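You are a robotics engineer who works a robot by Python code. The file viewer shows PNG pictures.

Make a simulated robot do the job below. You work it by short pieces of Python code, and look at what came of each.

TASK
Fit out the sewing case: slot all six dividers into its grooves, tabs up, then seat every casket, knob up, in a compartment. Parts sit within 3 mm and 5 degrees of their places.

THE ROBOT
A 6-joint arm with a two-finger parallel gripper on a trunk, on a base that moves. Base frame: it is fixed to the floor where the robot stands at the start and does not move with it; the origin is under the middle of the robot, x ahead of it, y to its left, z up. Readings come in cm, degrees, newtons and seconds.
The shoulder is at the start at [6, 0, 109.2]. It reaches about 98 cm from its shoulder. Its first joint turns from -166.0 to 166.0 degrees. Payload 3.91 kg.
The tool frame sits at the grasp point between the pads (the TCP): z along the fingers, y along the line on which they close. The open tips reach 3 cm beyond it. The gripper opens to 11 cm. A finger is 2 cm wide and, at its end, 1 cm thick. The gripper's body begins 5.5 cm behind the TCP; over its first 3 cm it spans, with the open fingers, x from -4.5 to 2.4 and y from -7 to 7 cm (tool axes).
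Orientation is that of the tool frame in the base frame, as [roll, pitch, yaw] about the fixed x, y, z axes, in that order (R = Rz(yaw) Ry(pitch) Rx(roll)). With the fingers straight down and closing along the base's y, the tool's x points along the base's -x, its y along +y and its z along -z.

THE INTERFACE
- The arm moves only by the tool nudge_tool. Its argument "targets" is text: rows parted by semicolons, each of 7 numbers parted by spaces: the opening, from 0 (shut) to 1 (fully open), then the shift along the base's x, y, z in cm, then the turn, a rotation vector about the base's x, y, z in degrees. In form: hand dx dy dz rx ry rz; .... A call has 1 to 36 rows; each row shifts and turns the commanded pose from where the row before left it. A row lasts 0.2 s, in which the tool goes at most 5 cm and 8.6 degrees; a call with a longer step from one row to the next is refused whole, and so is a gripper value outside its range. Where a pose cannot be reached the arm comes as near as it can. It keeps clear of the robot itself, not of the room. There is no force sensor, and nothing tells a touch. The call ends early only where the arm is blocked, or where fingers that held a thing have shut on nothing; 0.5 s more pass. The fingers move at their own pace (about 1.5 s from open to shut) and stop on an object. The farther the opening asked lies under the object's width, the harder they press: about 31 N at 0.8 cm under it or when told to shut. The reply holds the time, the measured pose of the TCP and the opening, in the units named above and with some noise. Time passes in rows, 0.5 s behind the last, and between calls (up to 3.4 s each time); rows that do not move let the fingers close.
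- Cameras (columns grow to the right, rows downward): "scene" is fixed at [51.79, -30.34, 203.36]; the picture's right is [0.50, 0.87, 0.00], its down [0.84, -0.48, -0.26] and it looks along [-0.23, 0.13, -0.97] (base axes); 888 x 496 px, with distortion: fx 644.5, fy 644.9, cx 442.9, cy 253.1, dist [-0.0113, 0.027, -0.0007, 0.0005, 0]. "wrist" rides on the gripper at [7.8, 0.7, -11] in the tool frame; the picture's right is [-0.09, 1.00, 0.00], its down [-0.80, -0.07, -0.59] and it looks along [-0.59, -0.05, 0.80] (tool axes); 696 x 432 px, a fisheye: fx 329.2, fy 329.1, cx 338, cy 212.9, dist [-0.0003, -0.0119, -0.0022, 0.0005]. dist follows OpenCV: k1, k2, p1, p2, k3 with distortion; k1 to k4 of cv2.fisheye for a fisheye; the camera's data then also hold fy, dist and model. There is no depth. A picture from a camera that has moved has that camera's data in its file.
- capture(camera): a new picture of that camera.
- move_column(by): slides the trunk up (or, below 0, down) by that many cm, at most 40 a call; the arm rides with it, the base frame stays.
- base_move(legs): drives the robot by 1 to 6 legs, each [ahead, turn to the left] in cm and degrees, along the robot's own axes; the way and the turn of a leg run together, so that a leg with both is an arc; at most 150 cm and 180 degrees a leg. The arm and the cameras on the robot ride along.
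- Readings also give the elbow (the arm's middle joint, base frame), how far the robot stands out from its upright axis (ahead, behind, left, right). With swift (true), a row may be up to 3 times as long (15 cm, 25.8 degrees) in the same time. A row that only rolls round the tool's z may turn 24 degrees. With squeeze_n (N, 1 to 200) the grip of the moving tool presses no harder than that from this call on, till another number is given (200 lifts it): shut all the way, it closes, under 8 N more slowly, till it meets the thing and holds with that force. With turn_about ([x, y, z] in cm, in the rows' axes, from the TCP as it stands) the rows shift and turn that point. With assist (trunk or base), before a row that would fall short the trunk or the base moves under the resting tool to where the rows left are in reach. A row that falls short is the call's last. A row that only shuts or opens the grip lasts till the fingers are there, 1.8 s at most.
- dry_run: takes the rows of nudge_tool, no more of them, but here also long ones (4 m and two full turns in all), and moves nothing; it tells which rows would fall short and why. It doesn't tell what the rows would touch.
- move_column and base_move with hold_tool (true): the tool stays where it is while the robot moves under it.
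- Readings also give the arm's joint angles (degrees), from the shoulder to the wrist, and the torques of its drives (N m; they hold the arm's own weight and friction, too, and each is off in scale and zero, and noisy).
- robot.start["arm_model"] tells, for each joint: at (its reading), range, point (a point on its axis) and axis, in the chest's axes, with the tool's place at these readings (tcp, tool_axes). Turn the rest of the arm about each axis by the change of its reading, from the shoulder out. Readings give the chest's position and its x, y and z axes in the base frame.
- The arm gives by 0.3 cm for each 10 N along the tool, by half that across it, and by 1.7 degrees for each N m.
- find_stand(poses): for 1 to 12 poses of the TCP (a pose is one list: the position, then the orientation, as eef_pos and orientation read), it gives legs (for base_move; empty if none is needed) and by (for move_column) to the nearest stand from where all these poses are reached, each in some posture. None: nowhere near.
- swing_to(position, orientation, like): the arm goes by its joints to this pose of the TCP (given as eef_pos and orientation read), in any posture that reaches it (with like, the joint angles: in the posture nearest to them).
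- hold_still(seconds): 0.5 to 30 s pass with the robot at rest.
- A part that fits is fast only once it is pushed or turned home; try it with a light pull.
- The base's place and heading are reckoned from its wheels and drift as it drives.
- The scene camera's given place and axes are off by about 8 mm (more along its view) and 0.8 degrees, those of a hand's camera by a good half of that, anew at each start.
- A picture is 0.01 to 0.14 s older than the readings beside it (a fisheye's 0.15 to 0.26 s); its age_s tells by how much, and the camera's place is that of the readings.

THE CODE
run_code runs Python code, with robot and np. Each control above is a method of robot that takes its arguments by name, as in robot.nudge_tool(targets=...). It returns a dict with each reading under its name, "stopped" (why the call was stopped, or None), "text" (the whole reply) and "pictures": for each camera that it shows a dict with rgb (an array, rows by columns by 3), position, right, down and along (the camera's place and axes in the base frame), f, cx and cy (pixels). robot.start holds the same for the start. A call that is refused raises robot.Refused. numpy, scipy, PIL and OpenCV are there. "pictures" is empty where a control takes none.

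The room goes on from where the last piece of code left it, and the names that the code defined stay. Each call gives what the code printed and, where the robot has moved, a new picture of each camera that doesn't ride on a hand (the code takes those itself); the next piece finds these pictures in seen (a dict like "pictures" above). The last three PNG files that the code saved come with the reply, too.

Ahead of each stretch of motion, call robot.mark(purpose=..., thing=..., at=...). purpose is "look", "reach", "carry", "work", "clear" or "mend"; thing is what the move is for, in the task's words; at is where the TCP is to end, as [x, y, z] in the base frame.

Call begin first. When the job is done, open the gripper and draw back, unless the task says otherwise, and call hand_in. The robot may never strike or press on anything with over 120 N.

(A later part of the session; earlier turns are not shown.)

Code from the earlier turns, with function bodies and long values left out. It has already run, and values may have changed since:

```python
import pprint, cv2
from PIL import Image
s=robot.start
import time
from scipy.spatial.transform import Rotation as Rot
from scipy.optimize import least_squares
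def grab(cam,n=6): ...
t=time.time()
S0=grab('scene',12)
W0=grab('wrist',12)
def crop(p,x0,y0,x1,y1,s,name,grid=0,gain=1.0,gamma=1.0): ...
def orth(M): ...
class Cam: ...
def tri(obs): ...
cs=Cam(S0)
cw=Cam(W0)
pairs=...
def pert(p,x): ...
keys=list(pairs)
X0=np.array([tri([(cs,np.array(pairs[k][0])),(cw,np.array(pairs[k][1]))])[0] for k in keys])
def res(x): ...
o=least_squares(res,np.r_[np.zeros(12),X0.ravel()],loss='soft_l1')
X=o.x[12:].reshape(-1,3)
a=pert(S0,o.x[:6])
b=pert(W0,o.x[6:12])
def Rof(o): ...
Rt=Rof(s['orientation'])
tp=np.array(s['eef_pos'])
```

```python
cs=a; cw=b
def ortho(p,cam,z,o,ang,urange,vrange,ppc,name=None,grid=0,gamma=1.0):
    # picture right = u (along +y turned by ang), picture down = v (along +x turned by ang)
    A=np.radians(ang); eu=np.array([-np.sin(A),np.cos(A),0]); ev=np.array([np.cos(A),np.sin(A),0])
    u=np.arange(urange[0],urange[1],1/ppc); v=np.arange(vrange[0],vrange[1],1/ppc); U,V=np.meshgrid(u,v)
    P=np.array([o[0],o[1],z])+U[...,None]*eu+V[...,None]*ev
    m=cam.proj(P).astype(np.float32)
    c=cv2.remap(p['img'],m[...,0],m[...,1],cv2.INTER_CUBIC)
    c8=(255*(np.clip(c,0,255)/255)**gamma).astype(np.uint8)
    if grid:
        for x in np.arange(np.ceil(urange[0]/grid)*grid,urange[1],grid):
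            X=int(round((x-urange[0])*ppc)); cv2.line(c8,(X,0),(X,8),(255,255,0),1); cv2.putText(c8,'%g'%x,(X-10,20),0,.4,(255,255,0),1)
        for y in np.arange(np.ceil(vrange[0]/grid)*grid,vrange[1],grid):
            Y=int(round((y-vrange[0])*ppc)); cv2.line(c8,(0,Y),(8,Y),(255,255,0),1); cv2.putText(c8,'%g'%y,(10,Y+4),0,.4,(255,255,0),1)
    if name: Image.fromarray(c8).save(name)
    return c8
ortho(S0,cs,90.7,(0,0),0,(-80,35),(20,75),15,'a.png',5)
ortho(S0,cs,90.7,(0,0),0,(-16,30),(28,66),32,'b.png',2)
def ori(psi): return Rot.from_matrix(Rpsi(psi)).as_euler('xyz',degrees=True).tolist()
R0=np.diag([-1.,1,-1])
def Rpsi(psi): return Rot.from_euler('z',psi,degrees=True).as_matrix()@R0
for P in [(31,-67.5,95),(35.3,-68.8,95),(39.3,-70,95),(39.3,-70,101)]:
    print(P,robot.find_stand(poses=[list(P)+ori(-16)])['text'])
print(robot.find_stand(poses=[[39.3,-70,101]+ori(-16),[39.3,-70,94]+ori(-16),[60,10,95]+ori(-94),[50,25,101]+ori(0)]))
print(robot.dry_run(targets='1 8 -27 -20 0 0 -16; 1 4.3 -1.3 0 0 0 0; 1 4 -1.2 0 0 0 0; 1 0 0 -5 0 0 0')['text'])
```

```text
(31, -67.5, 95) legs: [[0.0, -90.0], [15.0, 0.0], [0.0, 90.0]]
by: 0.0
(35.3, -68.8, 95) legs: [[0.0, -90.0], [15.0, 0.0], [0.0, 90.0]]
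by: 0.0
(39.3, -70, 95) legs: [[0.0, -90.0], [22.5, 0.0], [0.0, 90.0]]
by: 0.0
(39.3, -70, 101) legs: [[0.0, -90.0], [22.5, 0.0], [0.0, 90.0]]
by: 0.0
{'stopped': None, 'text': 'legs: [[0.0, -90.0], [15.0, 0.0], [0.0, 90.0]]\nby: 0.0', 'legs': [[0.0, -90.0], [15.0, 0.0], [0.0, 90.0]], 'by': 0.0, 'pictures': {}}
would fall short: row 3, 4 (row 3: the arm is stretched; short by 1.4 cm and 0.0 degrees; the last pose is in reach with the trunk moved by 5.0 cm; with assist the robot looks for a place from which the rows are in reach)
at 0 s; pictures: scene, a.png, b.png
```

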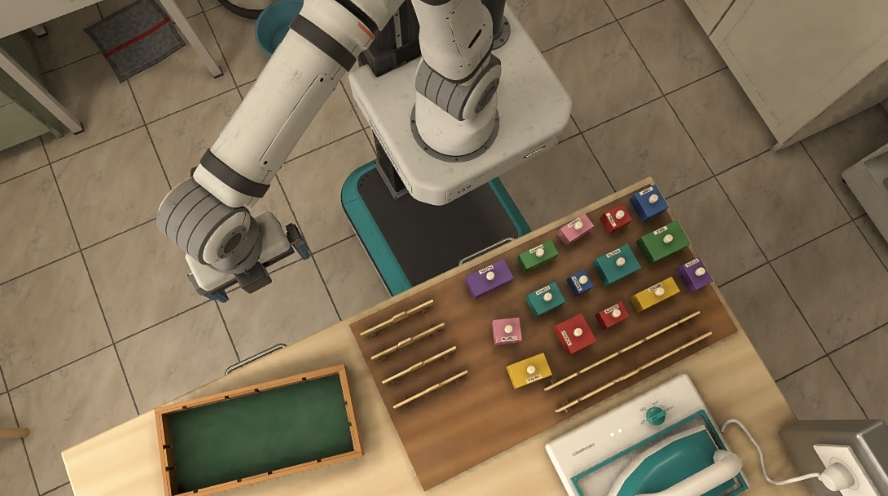

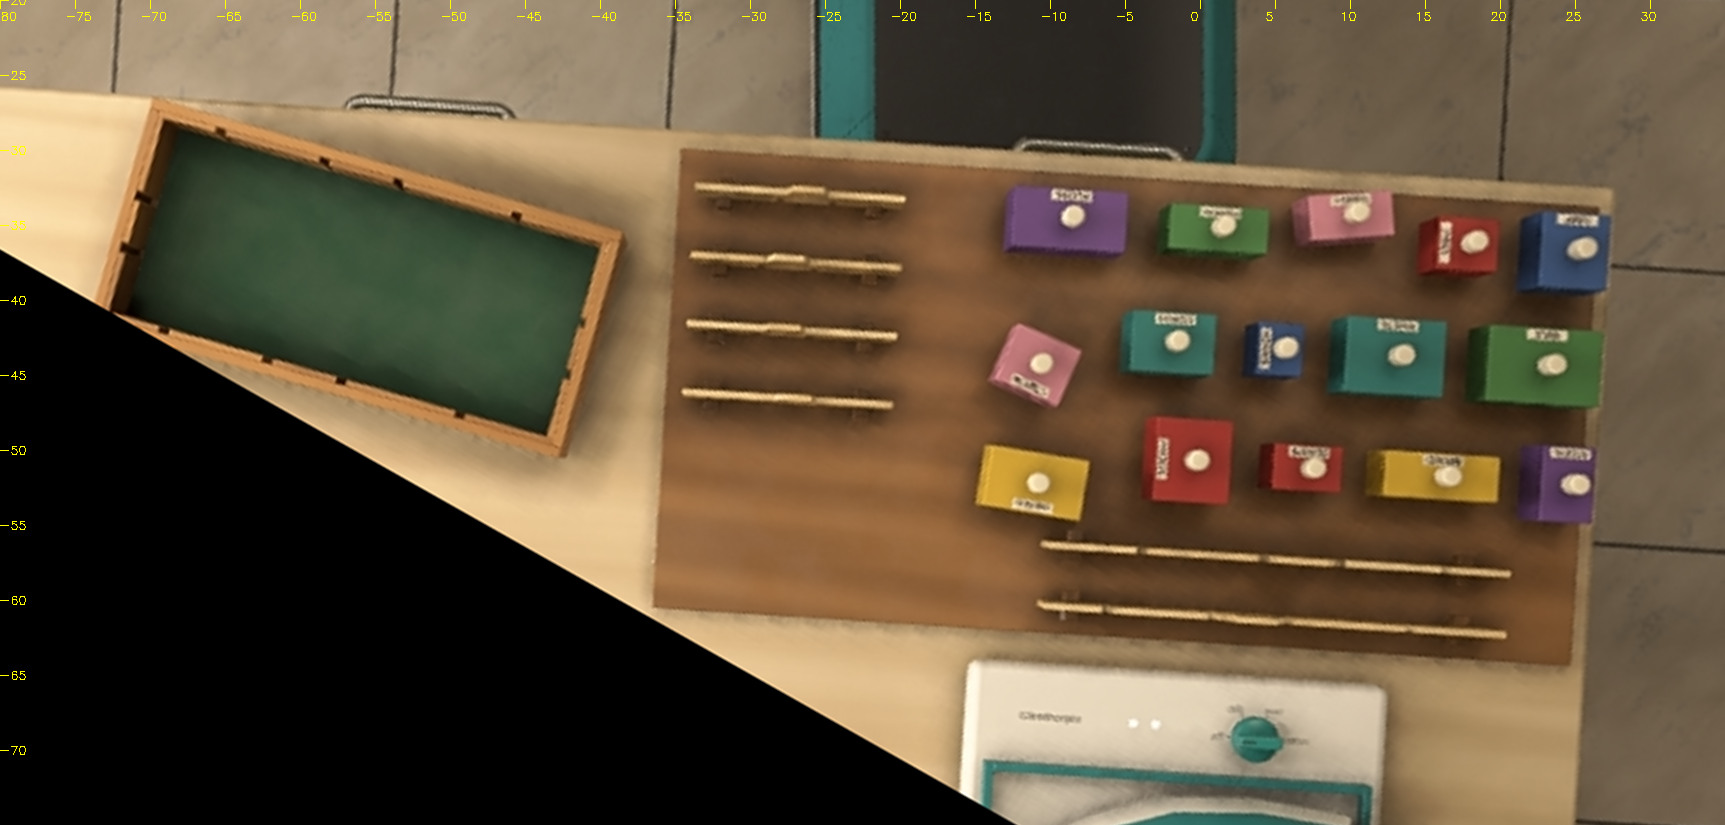

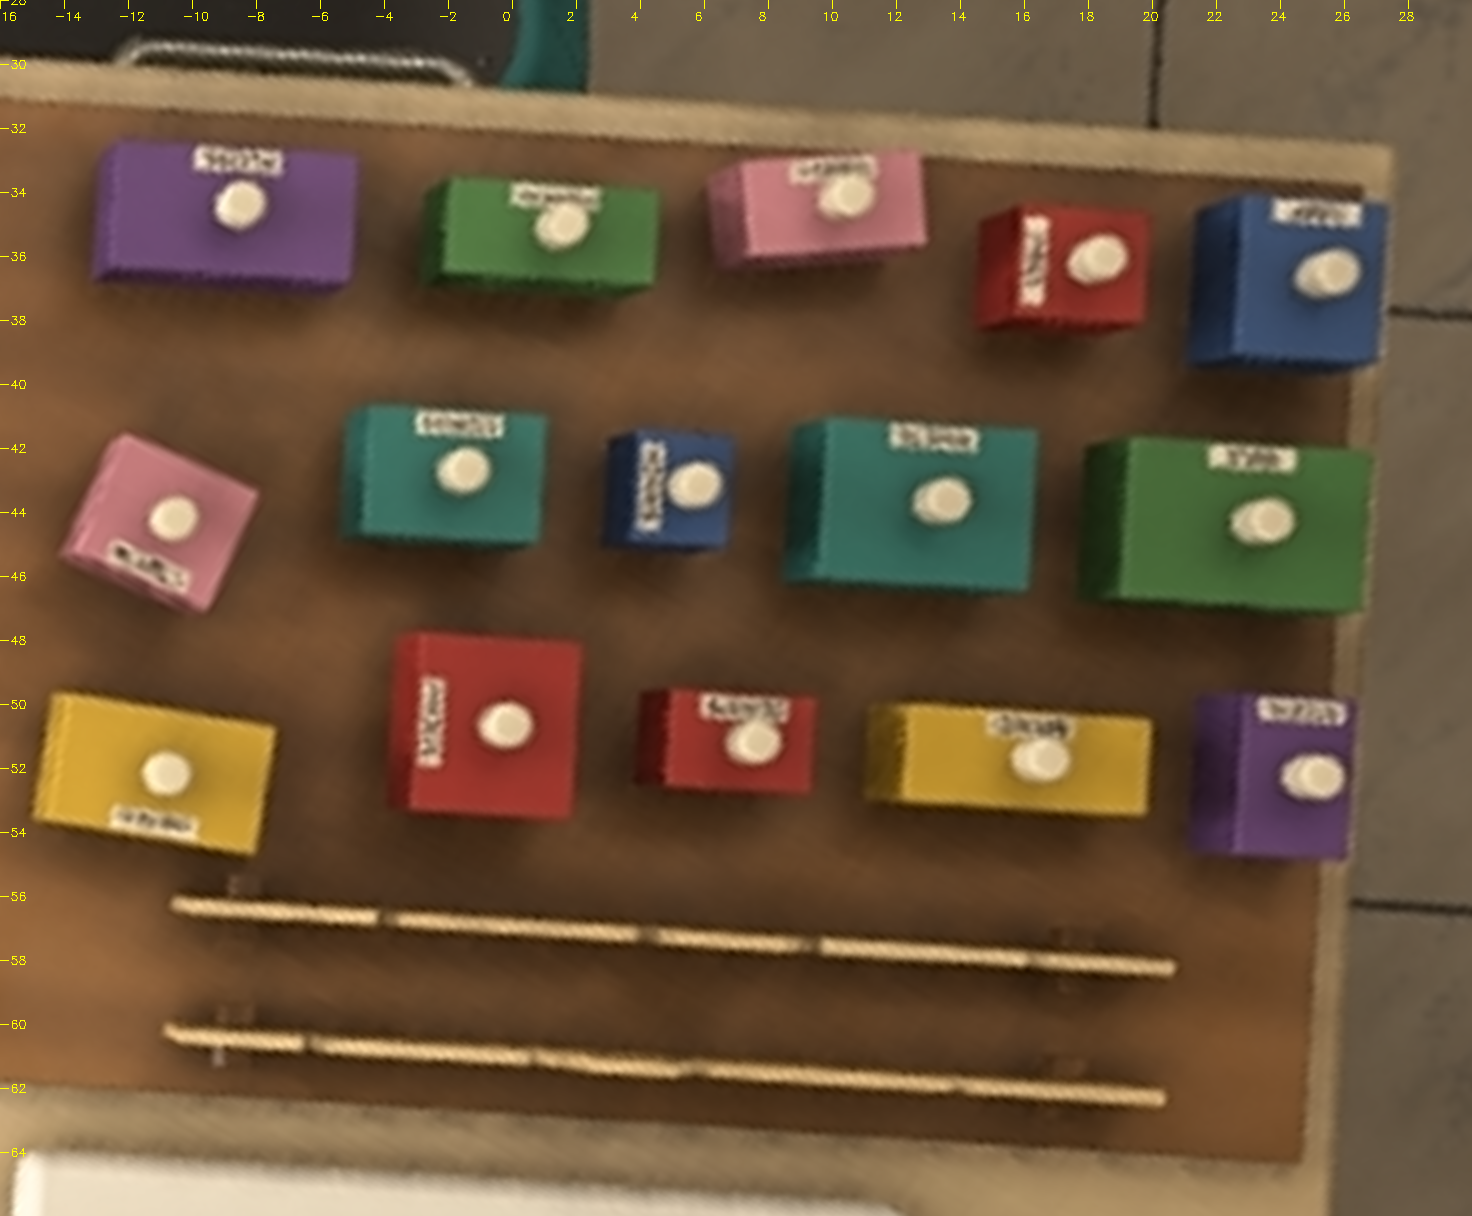

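```python
crop(S0,320,0,600,310,4,'a.png',20,gamma=.6); crop(W0,200,0,696,140,3,'b.png',20,gamma=.7)
print('platform',cs.atz(np.array([[350,72],[410,178],[432,193],[565,112],[570,98],[497,33],[375,72],[420,55]]),93.2))
for z in (0,10,20,30,40): print(z,'shelf',cw.atz(np.array([[340,50.],[440,52],[505,60]]),z)[:,:2].ravel(),'base',cw.atz(np.array([[460,33.],[400,22],[510,27]]),z)[:,:2].ravel())
print('panels',cw.atz(np.array([[240,49.],[490,51]]),0))
for z in (20,30): print('base',cs.atz(np.array([[341,195],[345,178],[358,166],[392,293],[529,230]]),z))
print('handle',tri([(cs,np.array([462,258.])),(cw,np.array([512,75.]))]),tri([(cs,np.array([511,238.5])),(cw,np.array([565,83.]))]))
print('bowl',cs.atz(np.array([[270,50.]]),12),'leg',cs.atz(np.array([[217,76.]]),0),'cab',cs.atz(np.array([[775,152.]]),0))
```

```text
platform [[-12.523 -12.116  93.2  ]
 [ 11.977 -12.474  93.2  ]
 [ 16.46  -10.384  93.2  ]
 [ 14.509  19.396  93.2  ]
 [ 12.499  21.787  93.2  ]
 [ -6.261  16.803  93.2  ]
 [-10.22   -7.948  93.2  ]
 [ -9.274   1.335  93.2  ]]
0 shelf [ 33.572 -40.935  35.89   -1.267  38.143  28.285] base [ 27.665   7.233  23.504 -17.094  23.347  30.012]
10 shelf [ 32.172 -40.849  34.312  -4.21   36.393  23.085] base [ 26.715   3.641  22.872 -18.829  22.727  24.68 ]
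20 shelf [ 30.771 -40.763  32.734  -7.153  34.643  17.886] base [ 25.765   0.049  22.24  -20.563  22.107  19.349]
30 shelf [ 29.37  -40.677  31.156 -10.096  32.893  12.686] base [ 24.815  -3.543  21.608 -22.298  21.487  14.018]
40 shelf [ 27.969 -40.591  29.579 -13.039  31.144   7.487] base [ 23.866  -7.135  20.976 -24.032  20.867   8.686]
panels [[ 27.598 -80.071   0.   ]
 [ 34.642  20.857   0.   ]]
base [[-19.951 -21.45   20.   ]
 [-24.228 -17.904  20.   ]
 [-25.781 -12.663  20.   ]
 [ 13.971 -22.284  20.   ]
 [ 17.066  22.324  20.   ]]
base [[-16.024 -21.926  30.   ]
 [-20.068 -18.574  30.   ]
 [-21.536 -13.619  30.   ]
 [ 16.047 -22.715  30.   ]
 [ 18.973  19.459  30.   ]]
handle (array([26.904, -9.549, 77.164]), [array([-1.1,  3.4]), array([ 3.1, -2.1])]) (array([27.813,  1.629, 78.003]), [array([ 0.1, -0.4]), array([-0.3,  0.3])])
bowl [[-80.363 -18.37   12.   ]] leg [[-88.299 -38.272   0.   ]] cab [[ 30.659 116.673   0.   ]]
at 0 s; pictures: a.png, b.png
```

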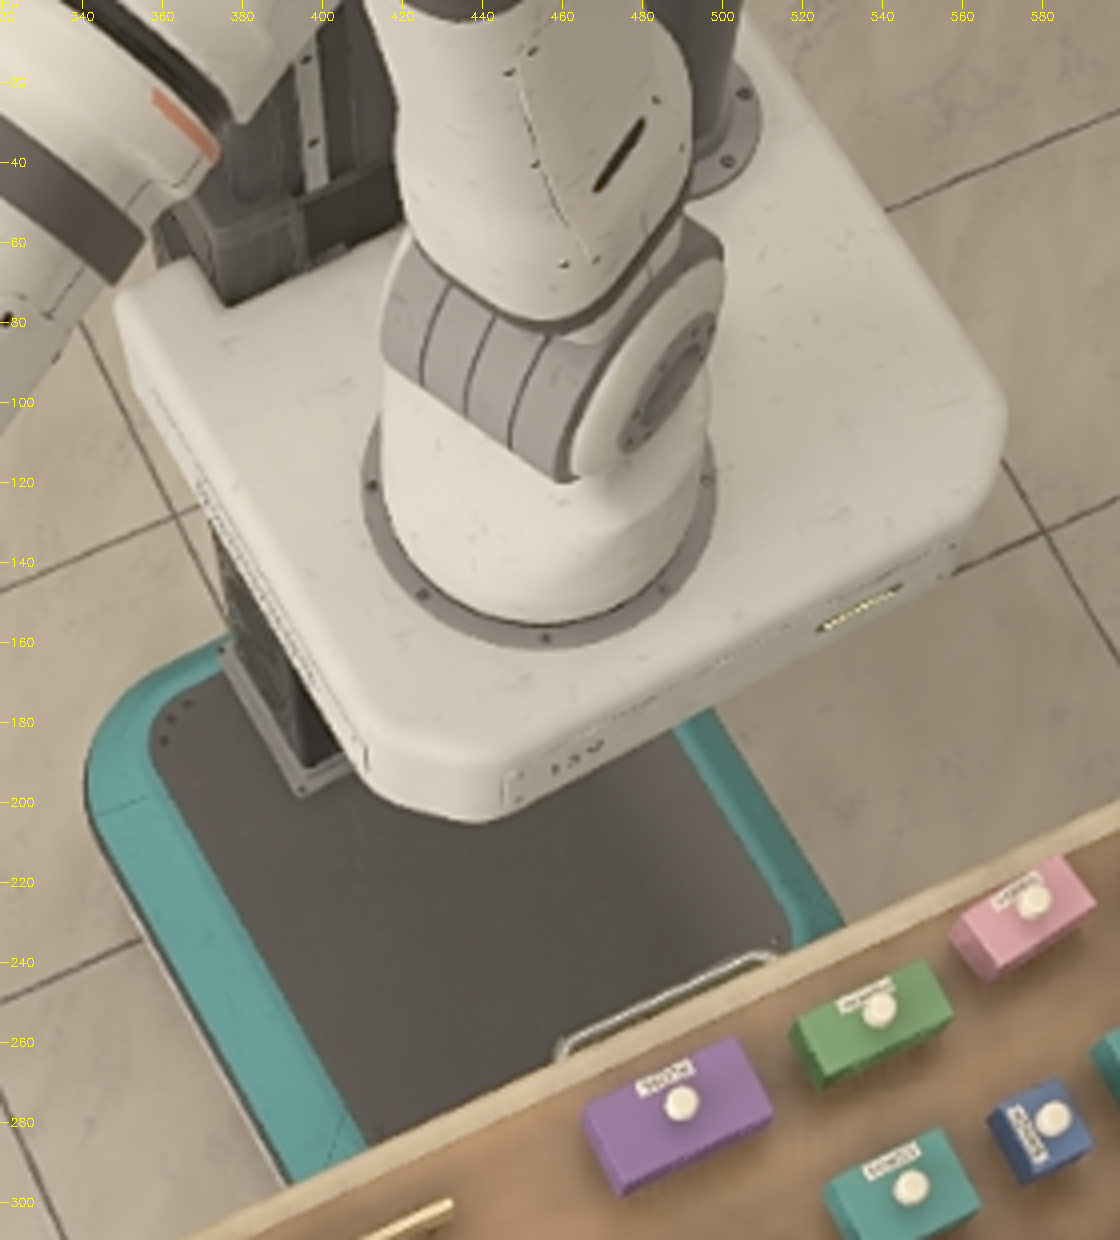

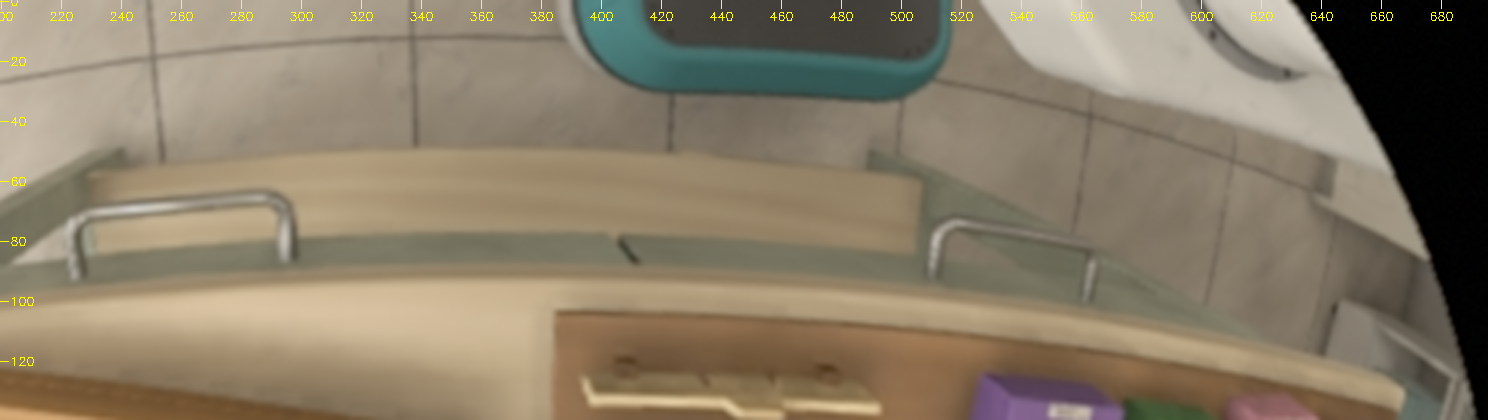

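```python
print(robot.dry_run(targets='1 30 40 0 0 0 40; 1 -20 40 0 0 0 40; 1 -30 13 -15 0 0 0; 1 0 0 -12 0 0 0')['text'])
print(robot.dry_run(targets='1 30 40 0 0 0 40; 1 -20 40 0 0 0 40; 1 -36 13 -15 0 0 0; 1 0 0 -12 0 0 0')['text'])
print([m for m in dir(robot) if not m.startswith('_')])
```

```text
every row is in reach
every row is in reach
['Refused', 'start']
at 0 s; pictures: scene
```

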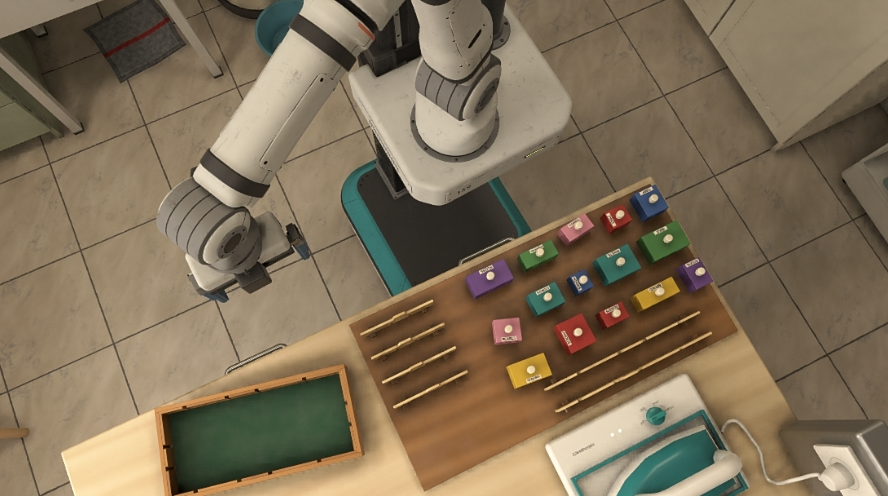

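```python
robot.mark(purpose='reach',thing='stand from which the dividers, caskets and the whole sewing case are in reach',at=[23,-40.5,120])
r=robot.base_move(legs=[[-16,0],[5,-45],[10,0]],hold_tool=True)
print(r['text']); last=r
S1=grab('scene',10); W1=grab('wrist',10)
print(W1['allpos'][[0,-1]],W1['right'],W1['down'],W1['along'])
crop(W1,0,0,696,432,2,'b.png',50);
```

```text
time: 13.1
eef_pos: [23.46, -39.93, 119.96]
orientation: [-179.9, -0.1, -179.2]
width: 11.02
joint angles: [6.5, -5.9, 0.0, 115.5, -0.2, 70.3, -52.1]
joint torques: [0.17, -6.57, -1.0, -8.0, -0.15, 0.0, -0.19]
elbow: [1.07, -11.6, 149.59]
trunk travel left (down, up): [-51.7, 9.3]
robot x, y, heading: [-2.84, -7.26, -44.7]
stands out: [47.4, 26.0, 26.3, 26.3]
chest position: [-3.22, -7.78, 109.15]
chest axes: [[0.7107, -0.7035, -0.0003], [0.7035, 0.7107, 0.0], [0.0002, -0.0002, 1.0]]
[[ 15.58 -39.34 130.94]
 [ 15.58 -39.34 130.94]] [ 0.071  0.998 -0.002] [ 0.803 -0.056  0.594] [ 0.592 -0.043 -0.804]
at 13 s; pictures: scene, b.png
```

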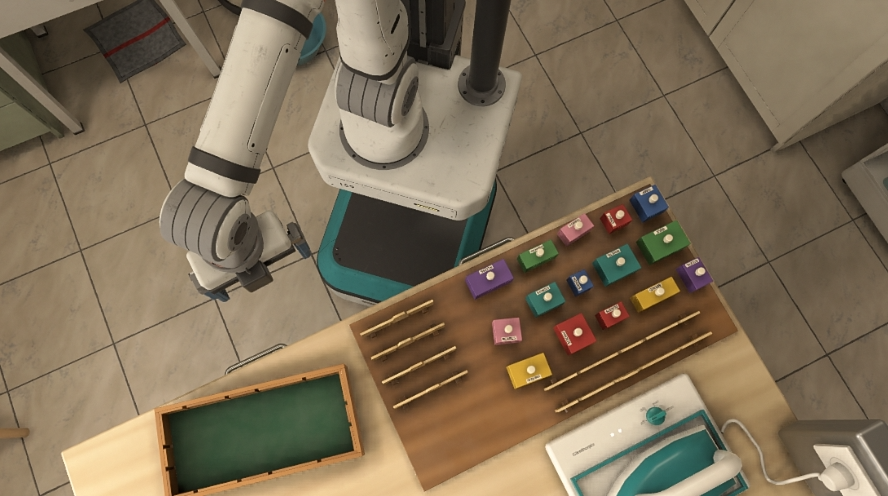

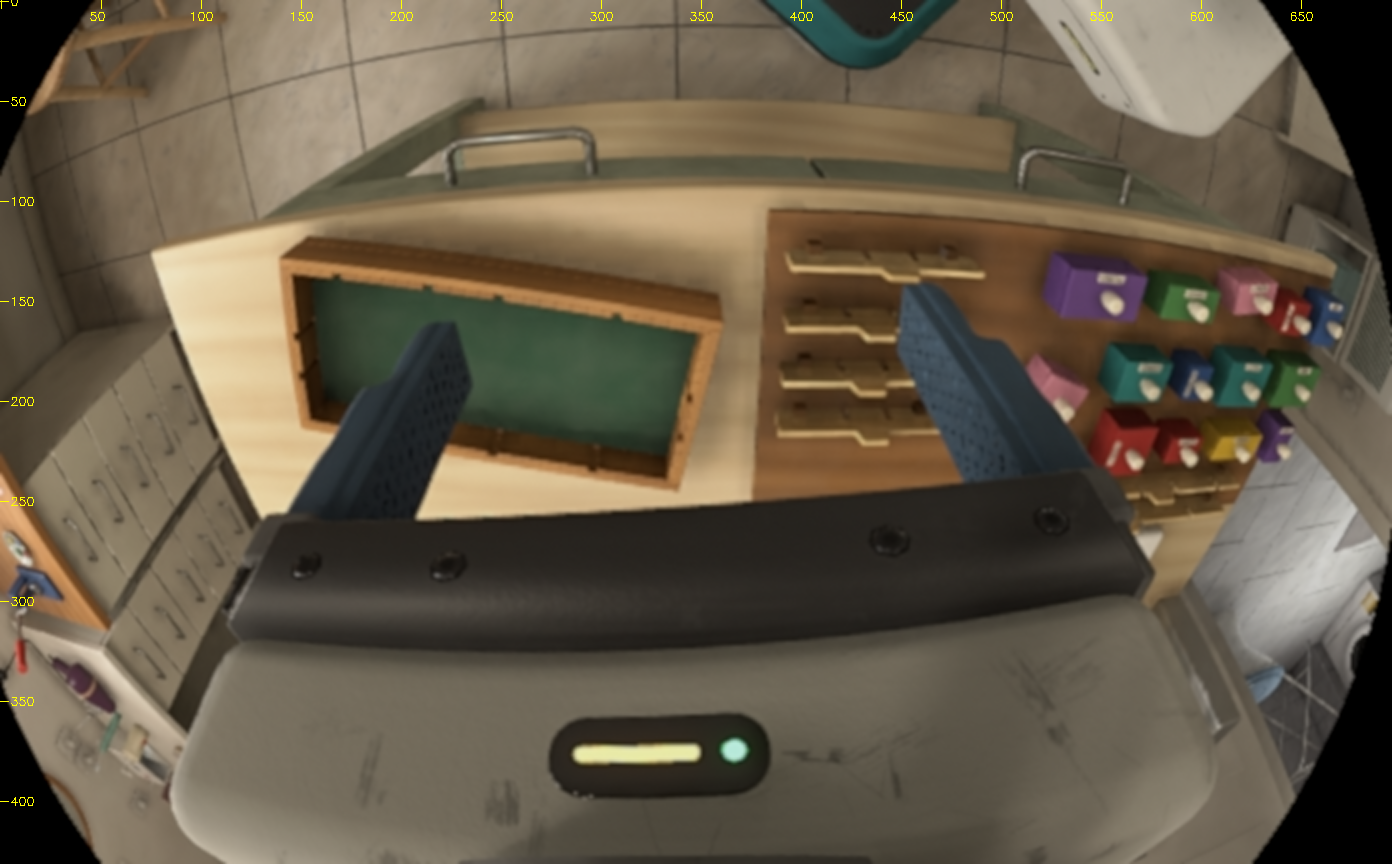

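```python
class St: pass
st=St(); st.p=np.array(last['eef_pos'],float); st.R=Rpsi(0.9); st.g=1.0; st.log=[]; st.last=last
def psi_of(R): return np.degrees(np.arctan2(-R[0,1],R[1,1]))
st.psi=0.9; st.tilt=np.zeros(2)
def Rcmd(psi,tilt=(0,0)): return Rot.from_rotvec(np.radians([tilt[0],tilt[1],0])).as_matrix()@Rpsi(psi)
def plan(wps,vmax=4.6,wmax=8.0,smooth=1.2):
    # wps: list of dict(p,psi,g,v,tilt); corners are rounded, start and end are eased
    cur=np.r_[st.p,st.psi,st.g,st.tilt]; K=[cur]; T=[0]
    for w in wps:
        n=K[-1].copy()
        if 'p' in w: n[:3]=w['p']
        if 'psi' in w: n[3]=w['psi']
        if 'g' in w: n[4]=w['g']
        if 'tilt' in w: n[5:7]=w['tilt']
        d=n-K[-1]; T.append(T[-1]+max(np.linalg.norm(d[:3])/w.get('v',vmax),np.linalg.norm(d[[3,5,6]])/wmax,w.get('n',0.3))); K.append(n)
    K=np.array(K); T=np.array(T); tot=T[-1]+2*smooth; N=max(1,int(np.ceil(tot-1e-6))); ts=np.linspace(0,tot,N+1)[1:]-smooth
    off=np.linspace(-smooth,smooth,21)
    return np.array([[np.interp(t+off,T,K[:,j]).mean() for j in range(7)] for t in ts])
def rows_of(Q):
    p=st.p.copy(); R=Rcmd(st.psi,st.tilt); out=[]
    for q in Q:
        Rn=Rcmd(q[3],q[5:7]); rv=np.degrees(Rot.from_matrix(Rn@R.T).as_rotvec()); d=q[:3]-p
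        out.append('%.4f %.4f %.4f %.4f %.4f %.4f %.4f'%(np.clip(q[4],0,1),*d,*rv)); p=q[:3]; R=Rn
    return out
def run(Q,dry=False,quiet=False,**kw):
    rows=rows_of(Q); assert len(rows)<=36,len(rows)
    if dry: return robot.dry_run(targets='; '.join(rows))['text']
    r=robot.nudge_tool(targets='; '.join(rows),**kw); q=Q[-1]
    st.p=q[:3].copy(); st.psi=q[3]; st.g=q[4]; st.tilt=q[5:7].copy(); st.last=r
    st.log.append((q.copy(),{k:v for k,v in r.items() if k!='pictures'}))
    e=np.degrees(Rot.from_matrix(Rof(r['orientation'])@Rcmd(st.psi,st.tilt).T).as_rotvec())
    if not quiet or r['stopped']: print('t',r['time'],'rows',len(rows),'cmd',st.p,round(st.psi,2),'err',np.array(r['eef_pos'])-st.p,e,'w',r['width'],'tq',r['joint torques'],'stop',r['stopped'])
    if r['stopped']: print(r['text']); raise RuntimeError('stopped')
    return r
views=[]
def look(name,n=8,scene=0):
    W=grab('wrist',n); W['name']=name; W['cmd']=np.r_[st.p,st.psi,st.g,st.tilt]; W['read']={k:v for k,v in st.last.items() if k!='pictures'}
    if scene: W['scene']=grab('scene',scene)
    views.append(W); return W
W1['name']='start'; W1['cmd']=np.r_[st.p,st.psi,st.g,st.tilt]; W1['read']={k:v for k,v in last.items() if k!='pictures'}; W1['scene']=S1; views.append(W1)
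Q=plan([dict(p=[32,-29,108],psi=15,g=.85)]); print(run(Q,dry=True))
robot.mark(purpose='reach',thing='first long divider',at=[57.3,7,94])
r=run(Q); print(r['text']); print(r['pictures'].keys())
W=look('A',10,4); crop(W,0,0,696,300,2.5,'a.png',50); print(W['allpos'][[0,-1]])
```

```text
every row is in reach
t 14.9 rows 7 cmd [ 32. -29. 108.] 15.0 err [-0.12  0.24 -0.18] [-0.271  0.238  0.001] w 9.37 tq [-0.23, -7.82, -1.04, -7.05, -0.12, 0.05, -0.16] stop None
time: 14.9
eef_pos: [31.88, -28.76, 107.82]
orientation: [-179.8, -0.3, -165.0]
width: 9.37
joint angles: [-16.3, 0.5, 0.0, 129.0, -0.5, 50.5, -43.3]
joint torques: [-0.23, -7.82, -1.04, -7.05, -0.12, 0.05, -0.16]
elbow: [5.1, -14.23, 149.4]
joints allow a turn about the tool's z of: [210.0, -130.0]
trunk travel left (down, up): [-51.7, 9.3]
robot x, y, heading: [-2.84, -7.26, -44.7]
stands out: [45.8, 26.0, 26.3, 26.3]
chest position: [-3.23, -7.77, 109.15]
chest axes: [[0.7108, -0.7034, -0.0001], [0.7034, 0.7108, 0.0], [0.0, -0.0001, 1.0]]
dict_keys([])
[[ 24.14 -30.11 119.14]
 [ 24.14 -30.11 119.14]]
at 15 s; pictures: scene, a.png
```

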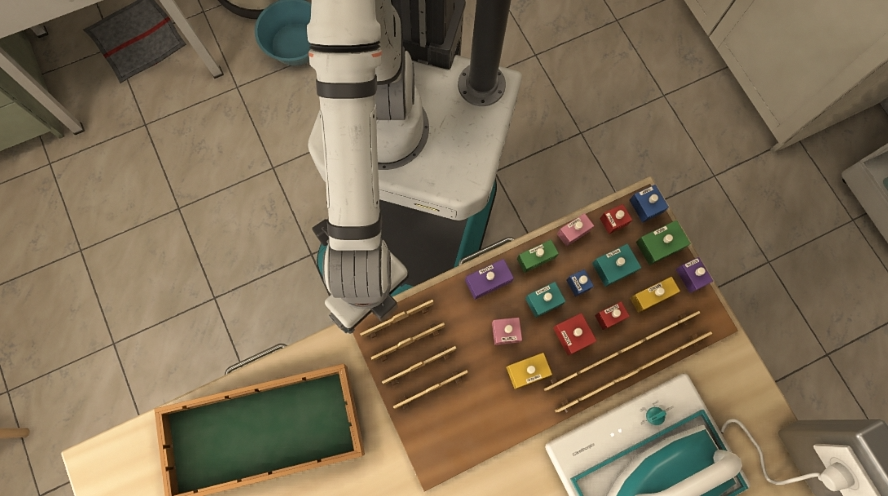

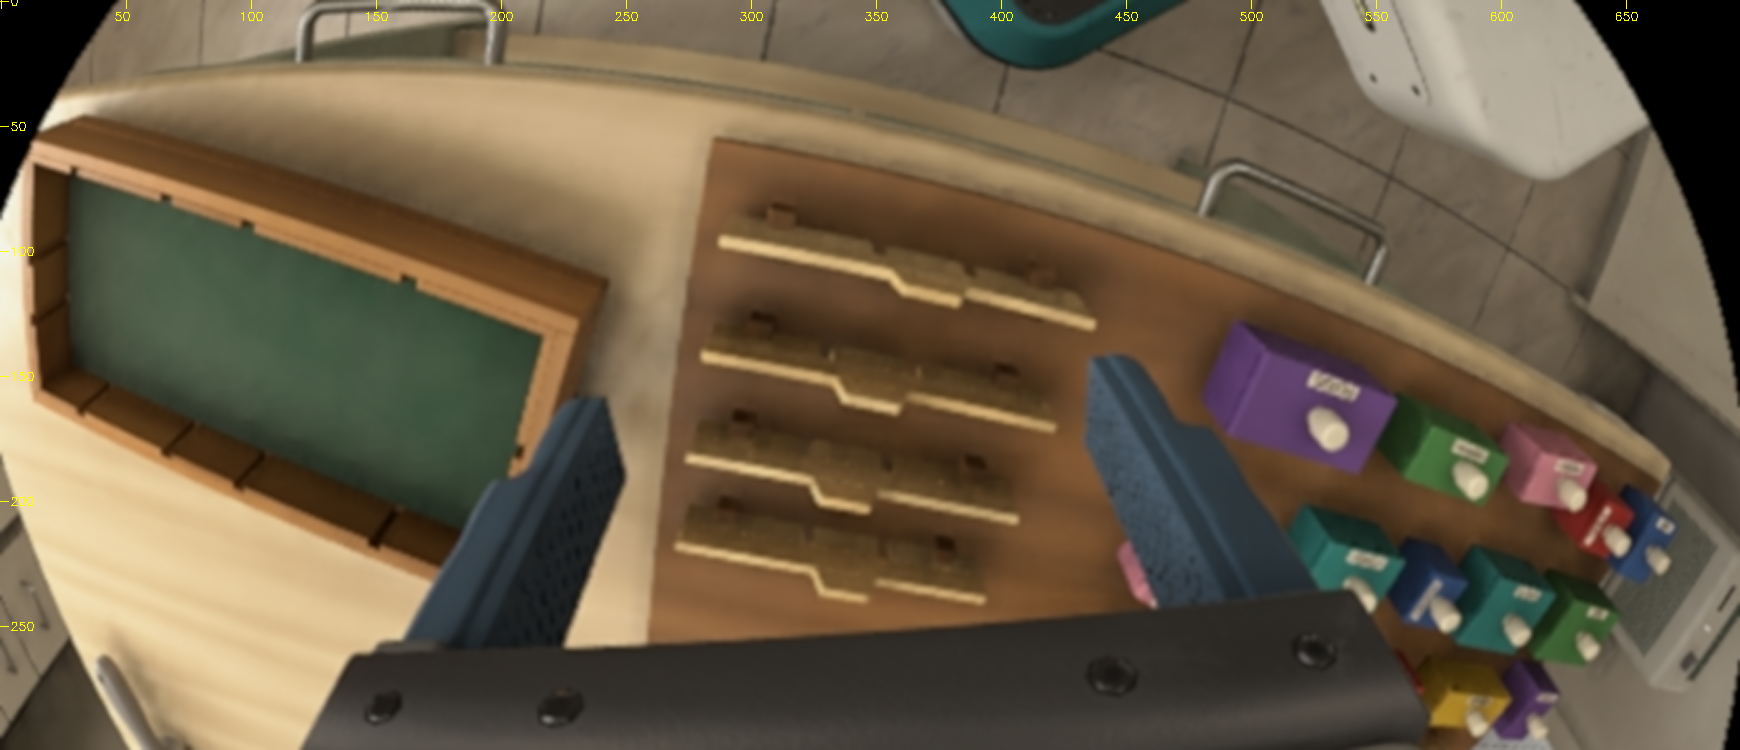

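```python
crop(views[-1],260,70,450,250,7,'b.png',20,gamma=.7)
Q=plan([dict(p=[46,-9,104],psi=52,g=.6)]); r=run(Q)
W=look('B',10,4); crop(W,0,0,696,432,2.5,'a.png',50)
def toolpose(W,Rtc,ttc):
    c=Cam(W); R=c.R@Rtc.T; return R,c.t-R@ttc
for W in views:
    R=Rof(W['read']['orientation']); c=Cam(W); print(W['name'],R.T@(c.t-W['read']['eef_pos']),np.degrees(Rot.from_matrix(R.T@c.R).as_rotvec()))
```

```text
t 16.8 rows 8 cmd [ 46.  -9. 104.] 52.0 err [-0.06  0.14  0.03] [-0.  -0.  -0.2] w 6.55 tq [0.3, -14.73, -0.96, -6.43, -0.01, -0.12, -0.19] stop None
start [  7.89    0.681 -10.967] [-27.696 -30.114  91.3  ]
A [  7.885   0.66  -11.281] [-27.571 -30.122  91.294]
B [  7.904   0.665 -11.1  ] [-27.703 -30.139  91.424]
at 17 s; pictures: scene, b.png, a.png
```

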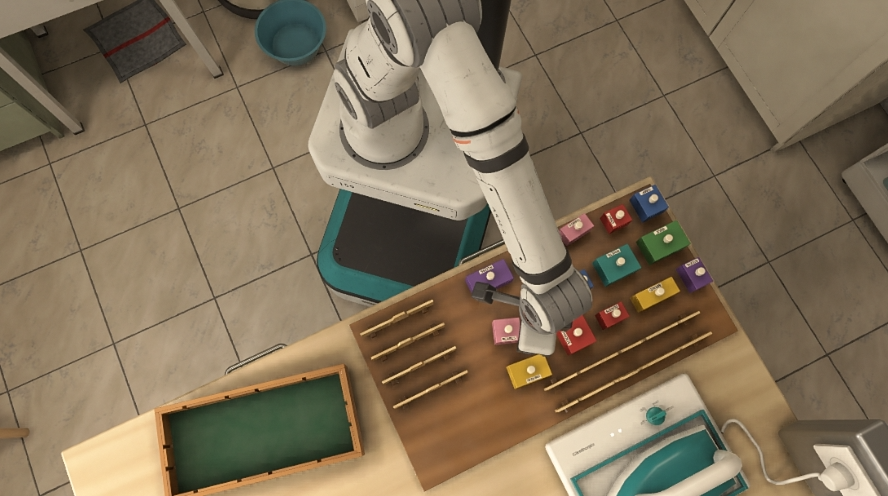

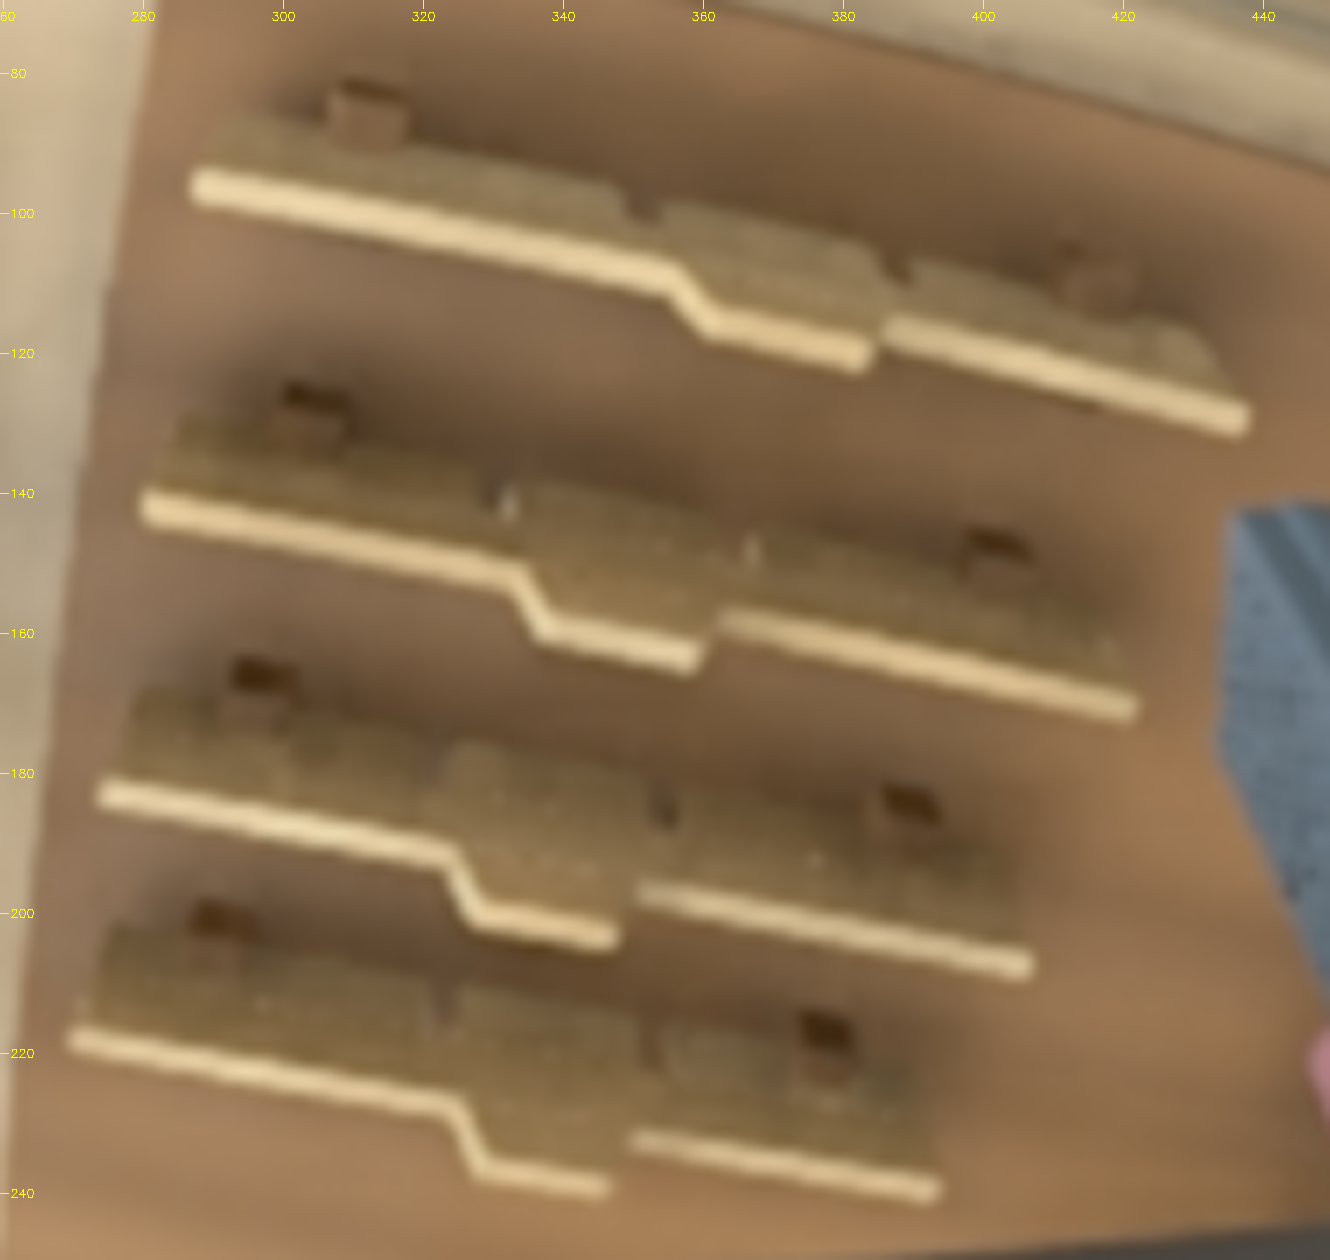

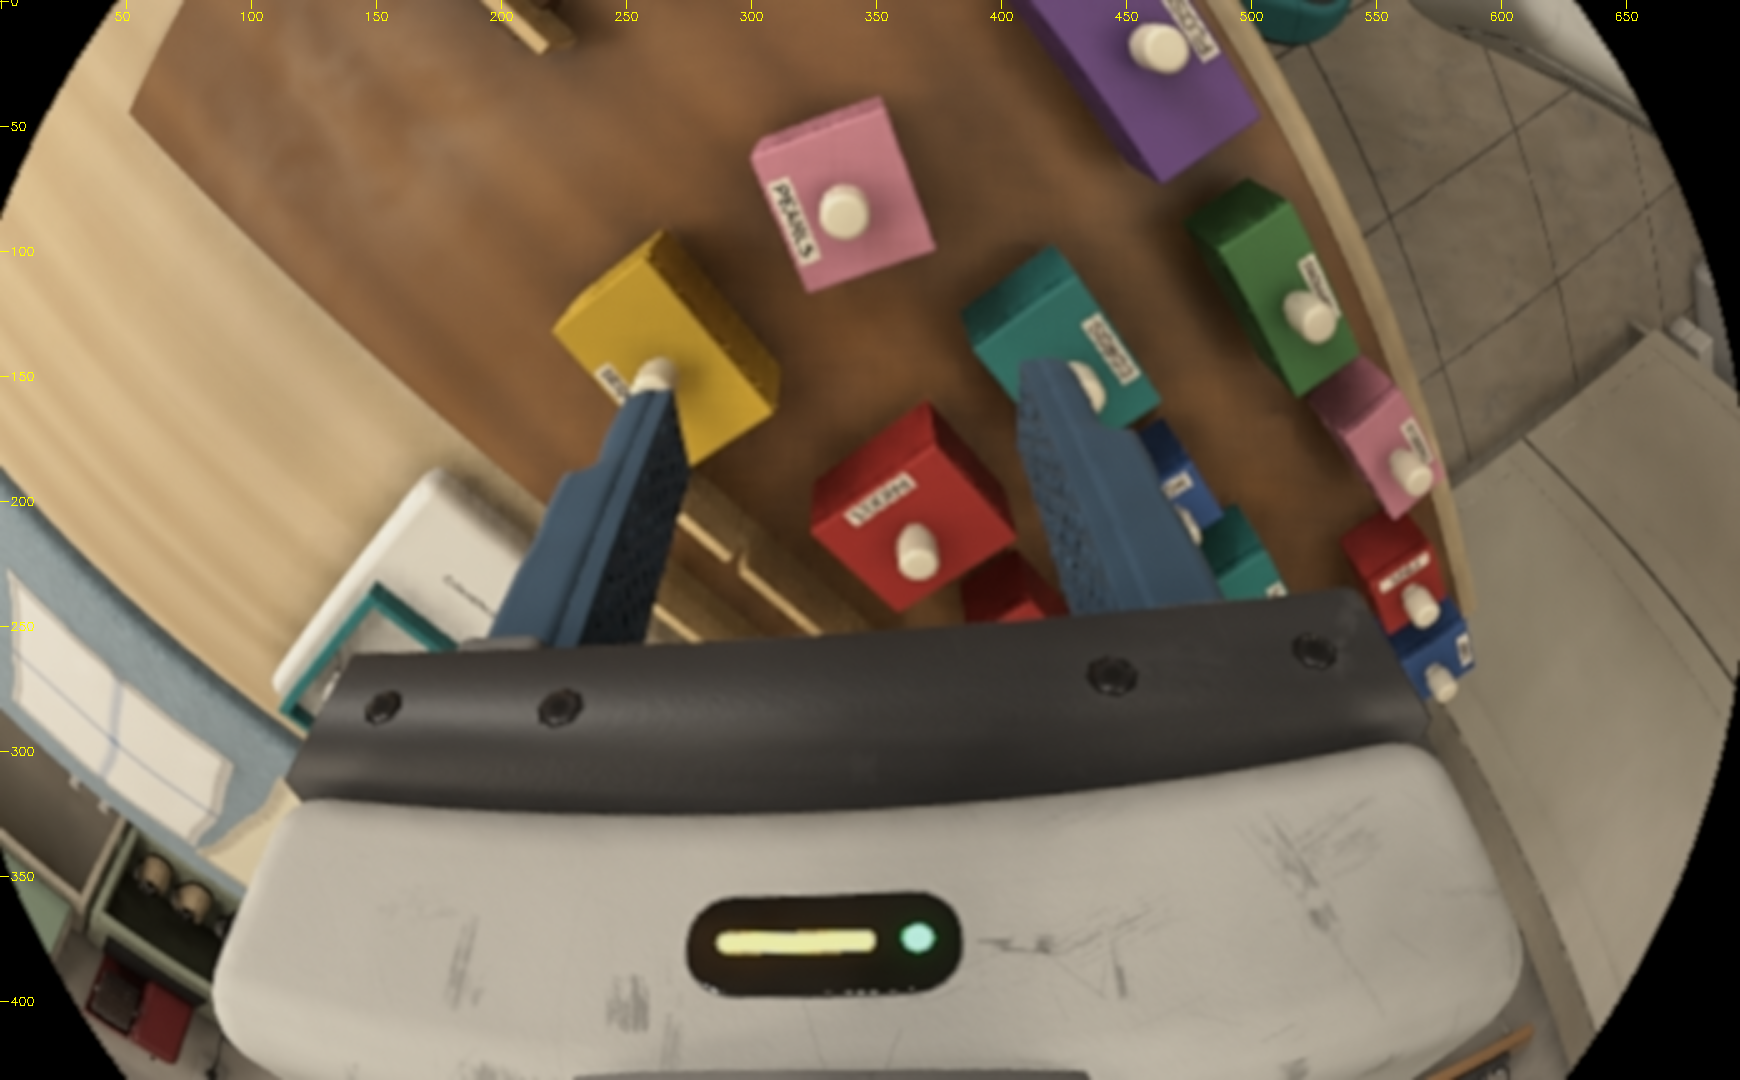

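```python
print('iron corner',tri([(cs,np.array([546,446.])),(Cam(views[-1]),np.array([172,194.]))]))
Q=plan([dict(p=[55.6,5,101],psi=83,g=.38)]); r=run(Q)
W=look('C',10,4); crop(W,0,0,696,300,2.5,'a.png',50)
for W in views:
    R=Rof(W['read']['orientation']); c=Cam(W); print(W['name'],R.T@(c.t-W['read']['eef_pos']),np.degrees(Rot.from_matrix(R.T@c.R).as_rotvec()))
    R=Rpsi(W['cmd'][3]); print('  cmd',R.T@(c.t-W['cmd'][:3]),np.degrees(Rot.from_matrix(R.T@c.R).as_rotvec()))
```

```text
iron corner (array([ 64.579, -14.503,  88.906]), [array([ 2.5, -1. ]), array([-2.8, -3.2])])
t 18.7 rows 7 cmd [ 55.6   5.  101. ] 83.0 err [ 0.05  0.19 -0.02] [-0.31  -0.062 -0.1  ] w 4.23 tq [0.28, -21.11, -0.85, -6.98, 0.0, -0.12, -0.14] stop None
start [  7.89    0.681 -10.967] [-27.696 -30.114  91.3  ]
  cmd [  7.87    0.714 -10.98 ] [-27.519 -30.147  91.379]
A [  7.885   0.66  -11.281] [-27.571 -30.122  91.294]
  cmd [  7.879   0.962 -11.14 ] [-27.175 -30.049  91.277]
B [  7.904   0.665 -11.1  ] [-27.703 -30.139  91.424]
  cmd [  7.828   0.826 -11.13 ] [-27.664 -30.202  91.615]
C [  7.889   0.638 -10.99 ] [-27.773 -30.07   91.353]
  cmd [  7.635   0.644 -11.01 ] [-27.433 -29.952  91.465]
at 19 s; pictures: scene, a.png
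```

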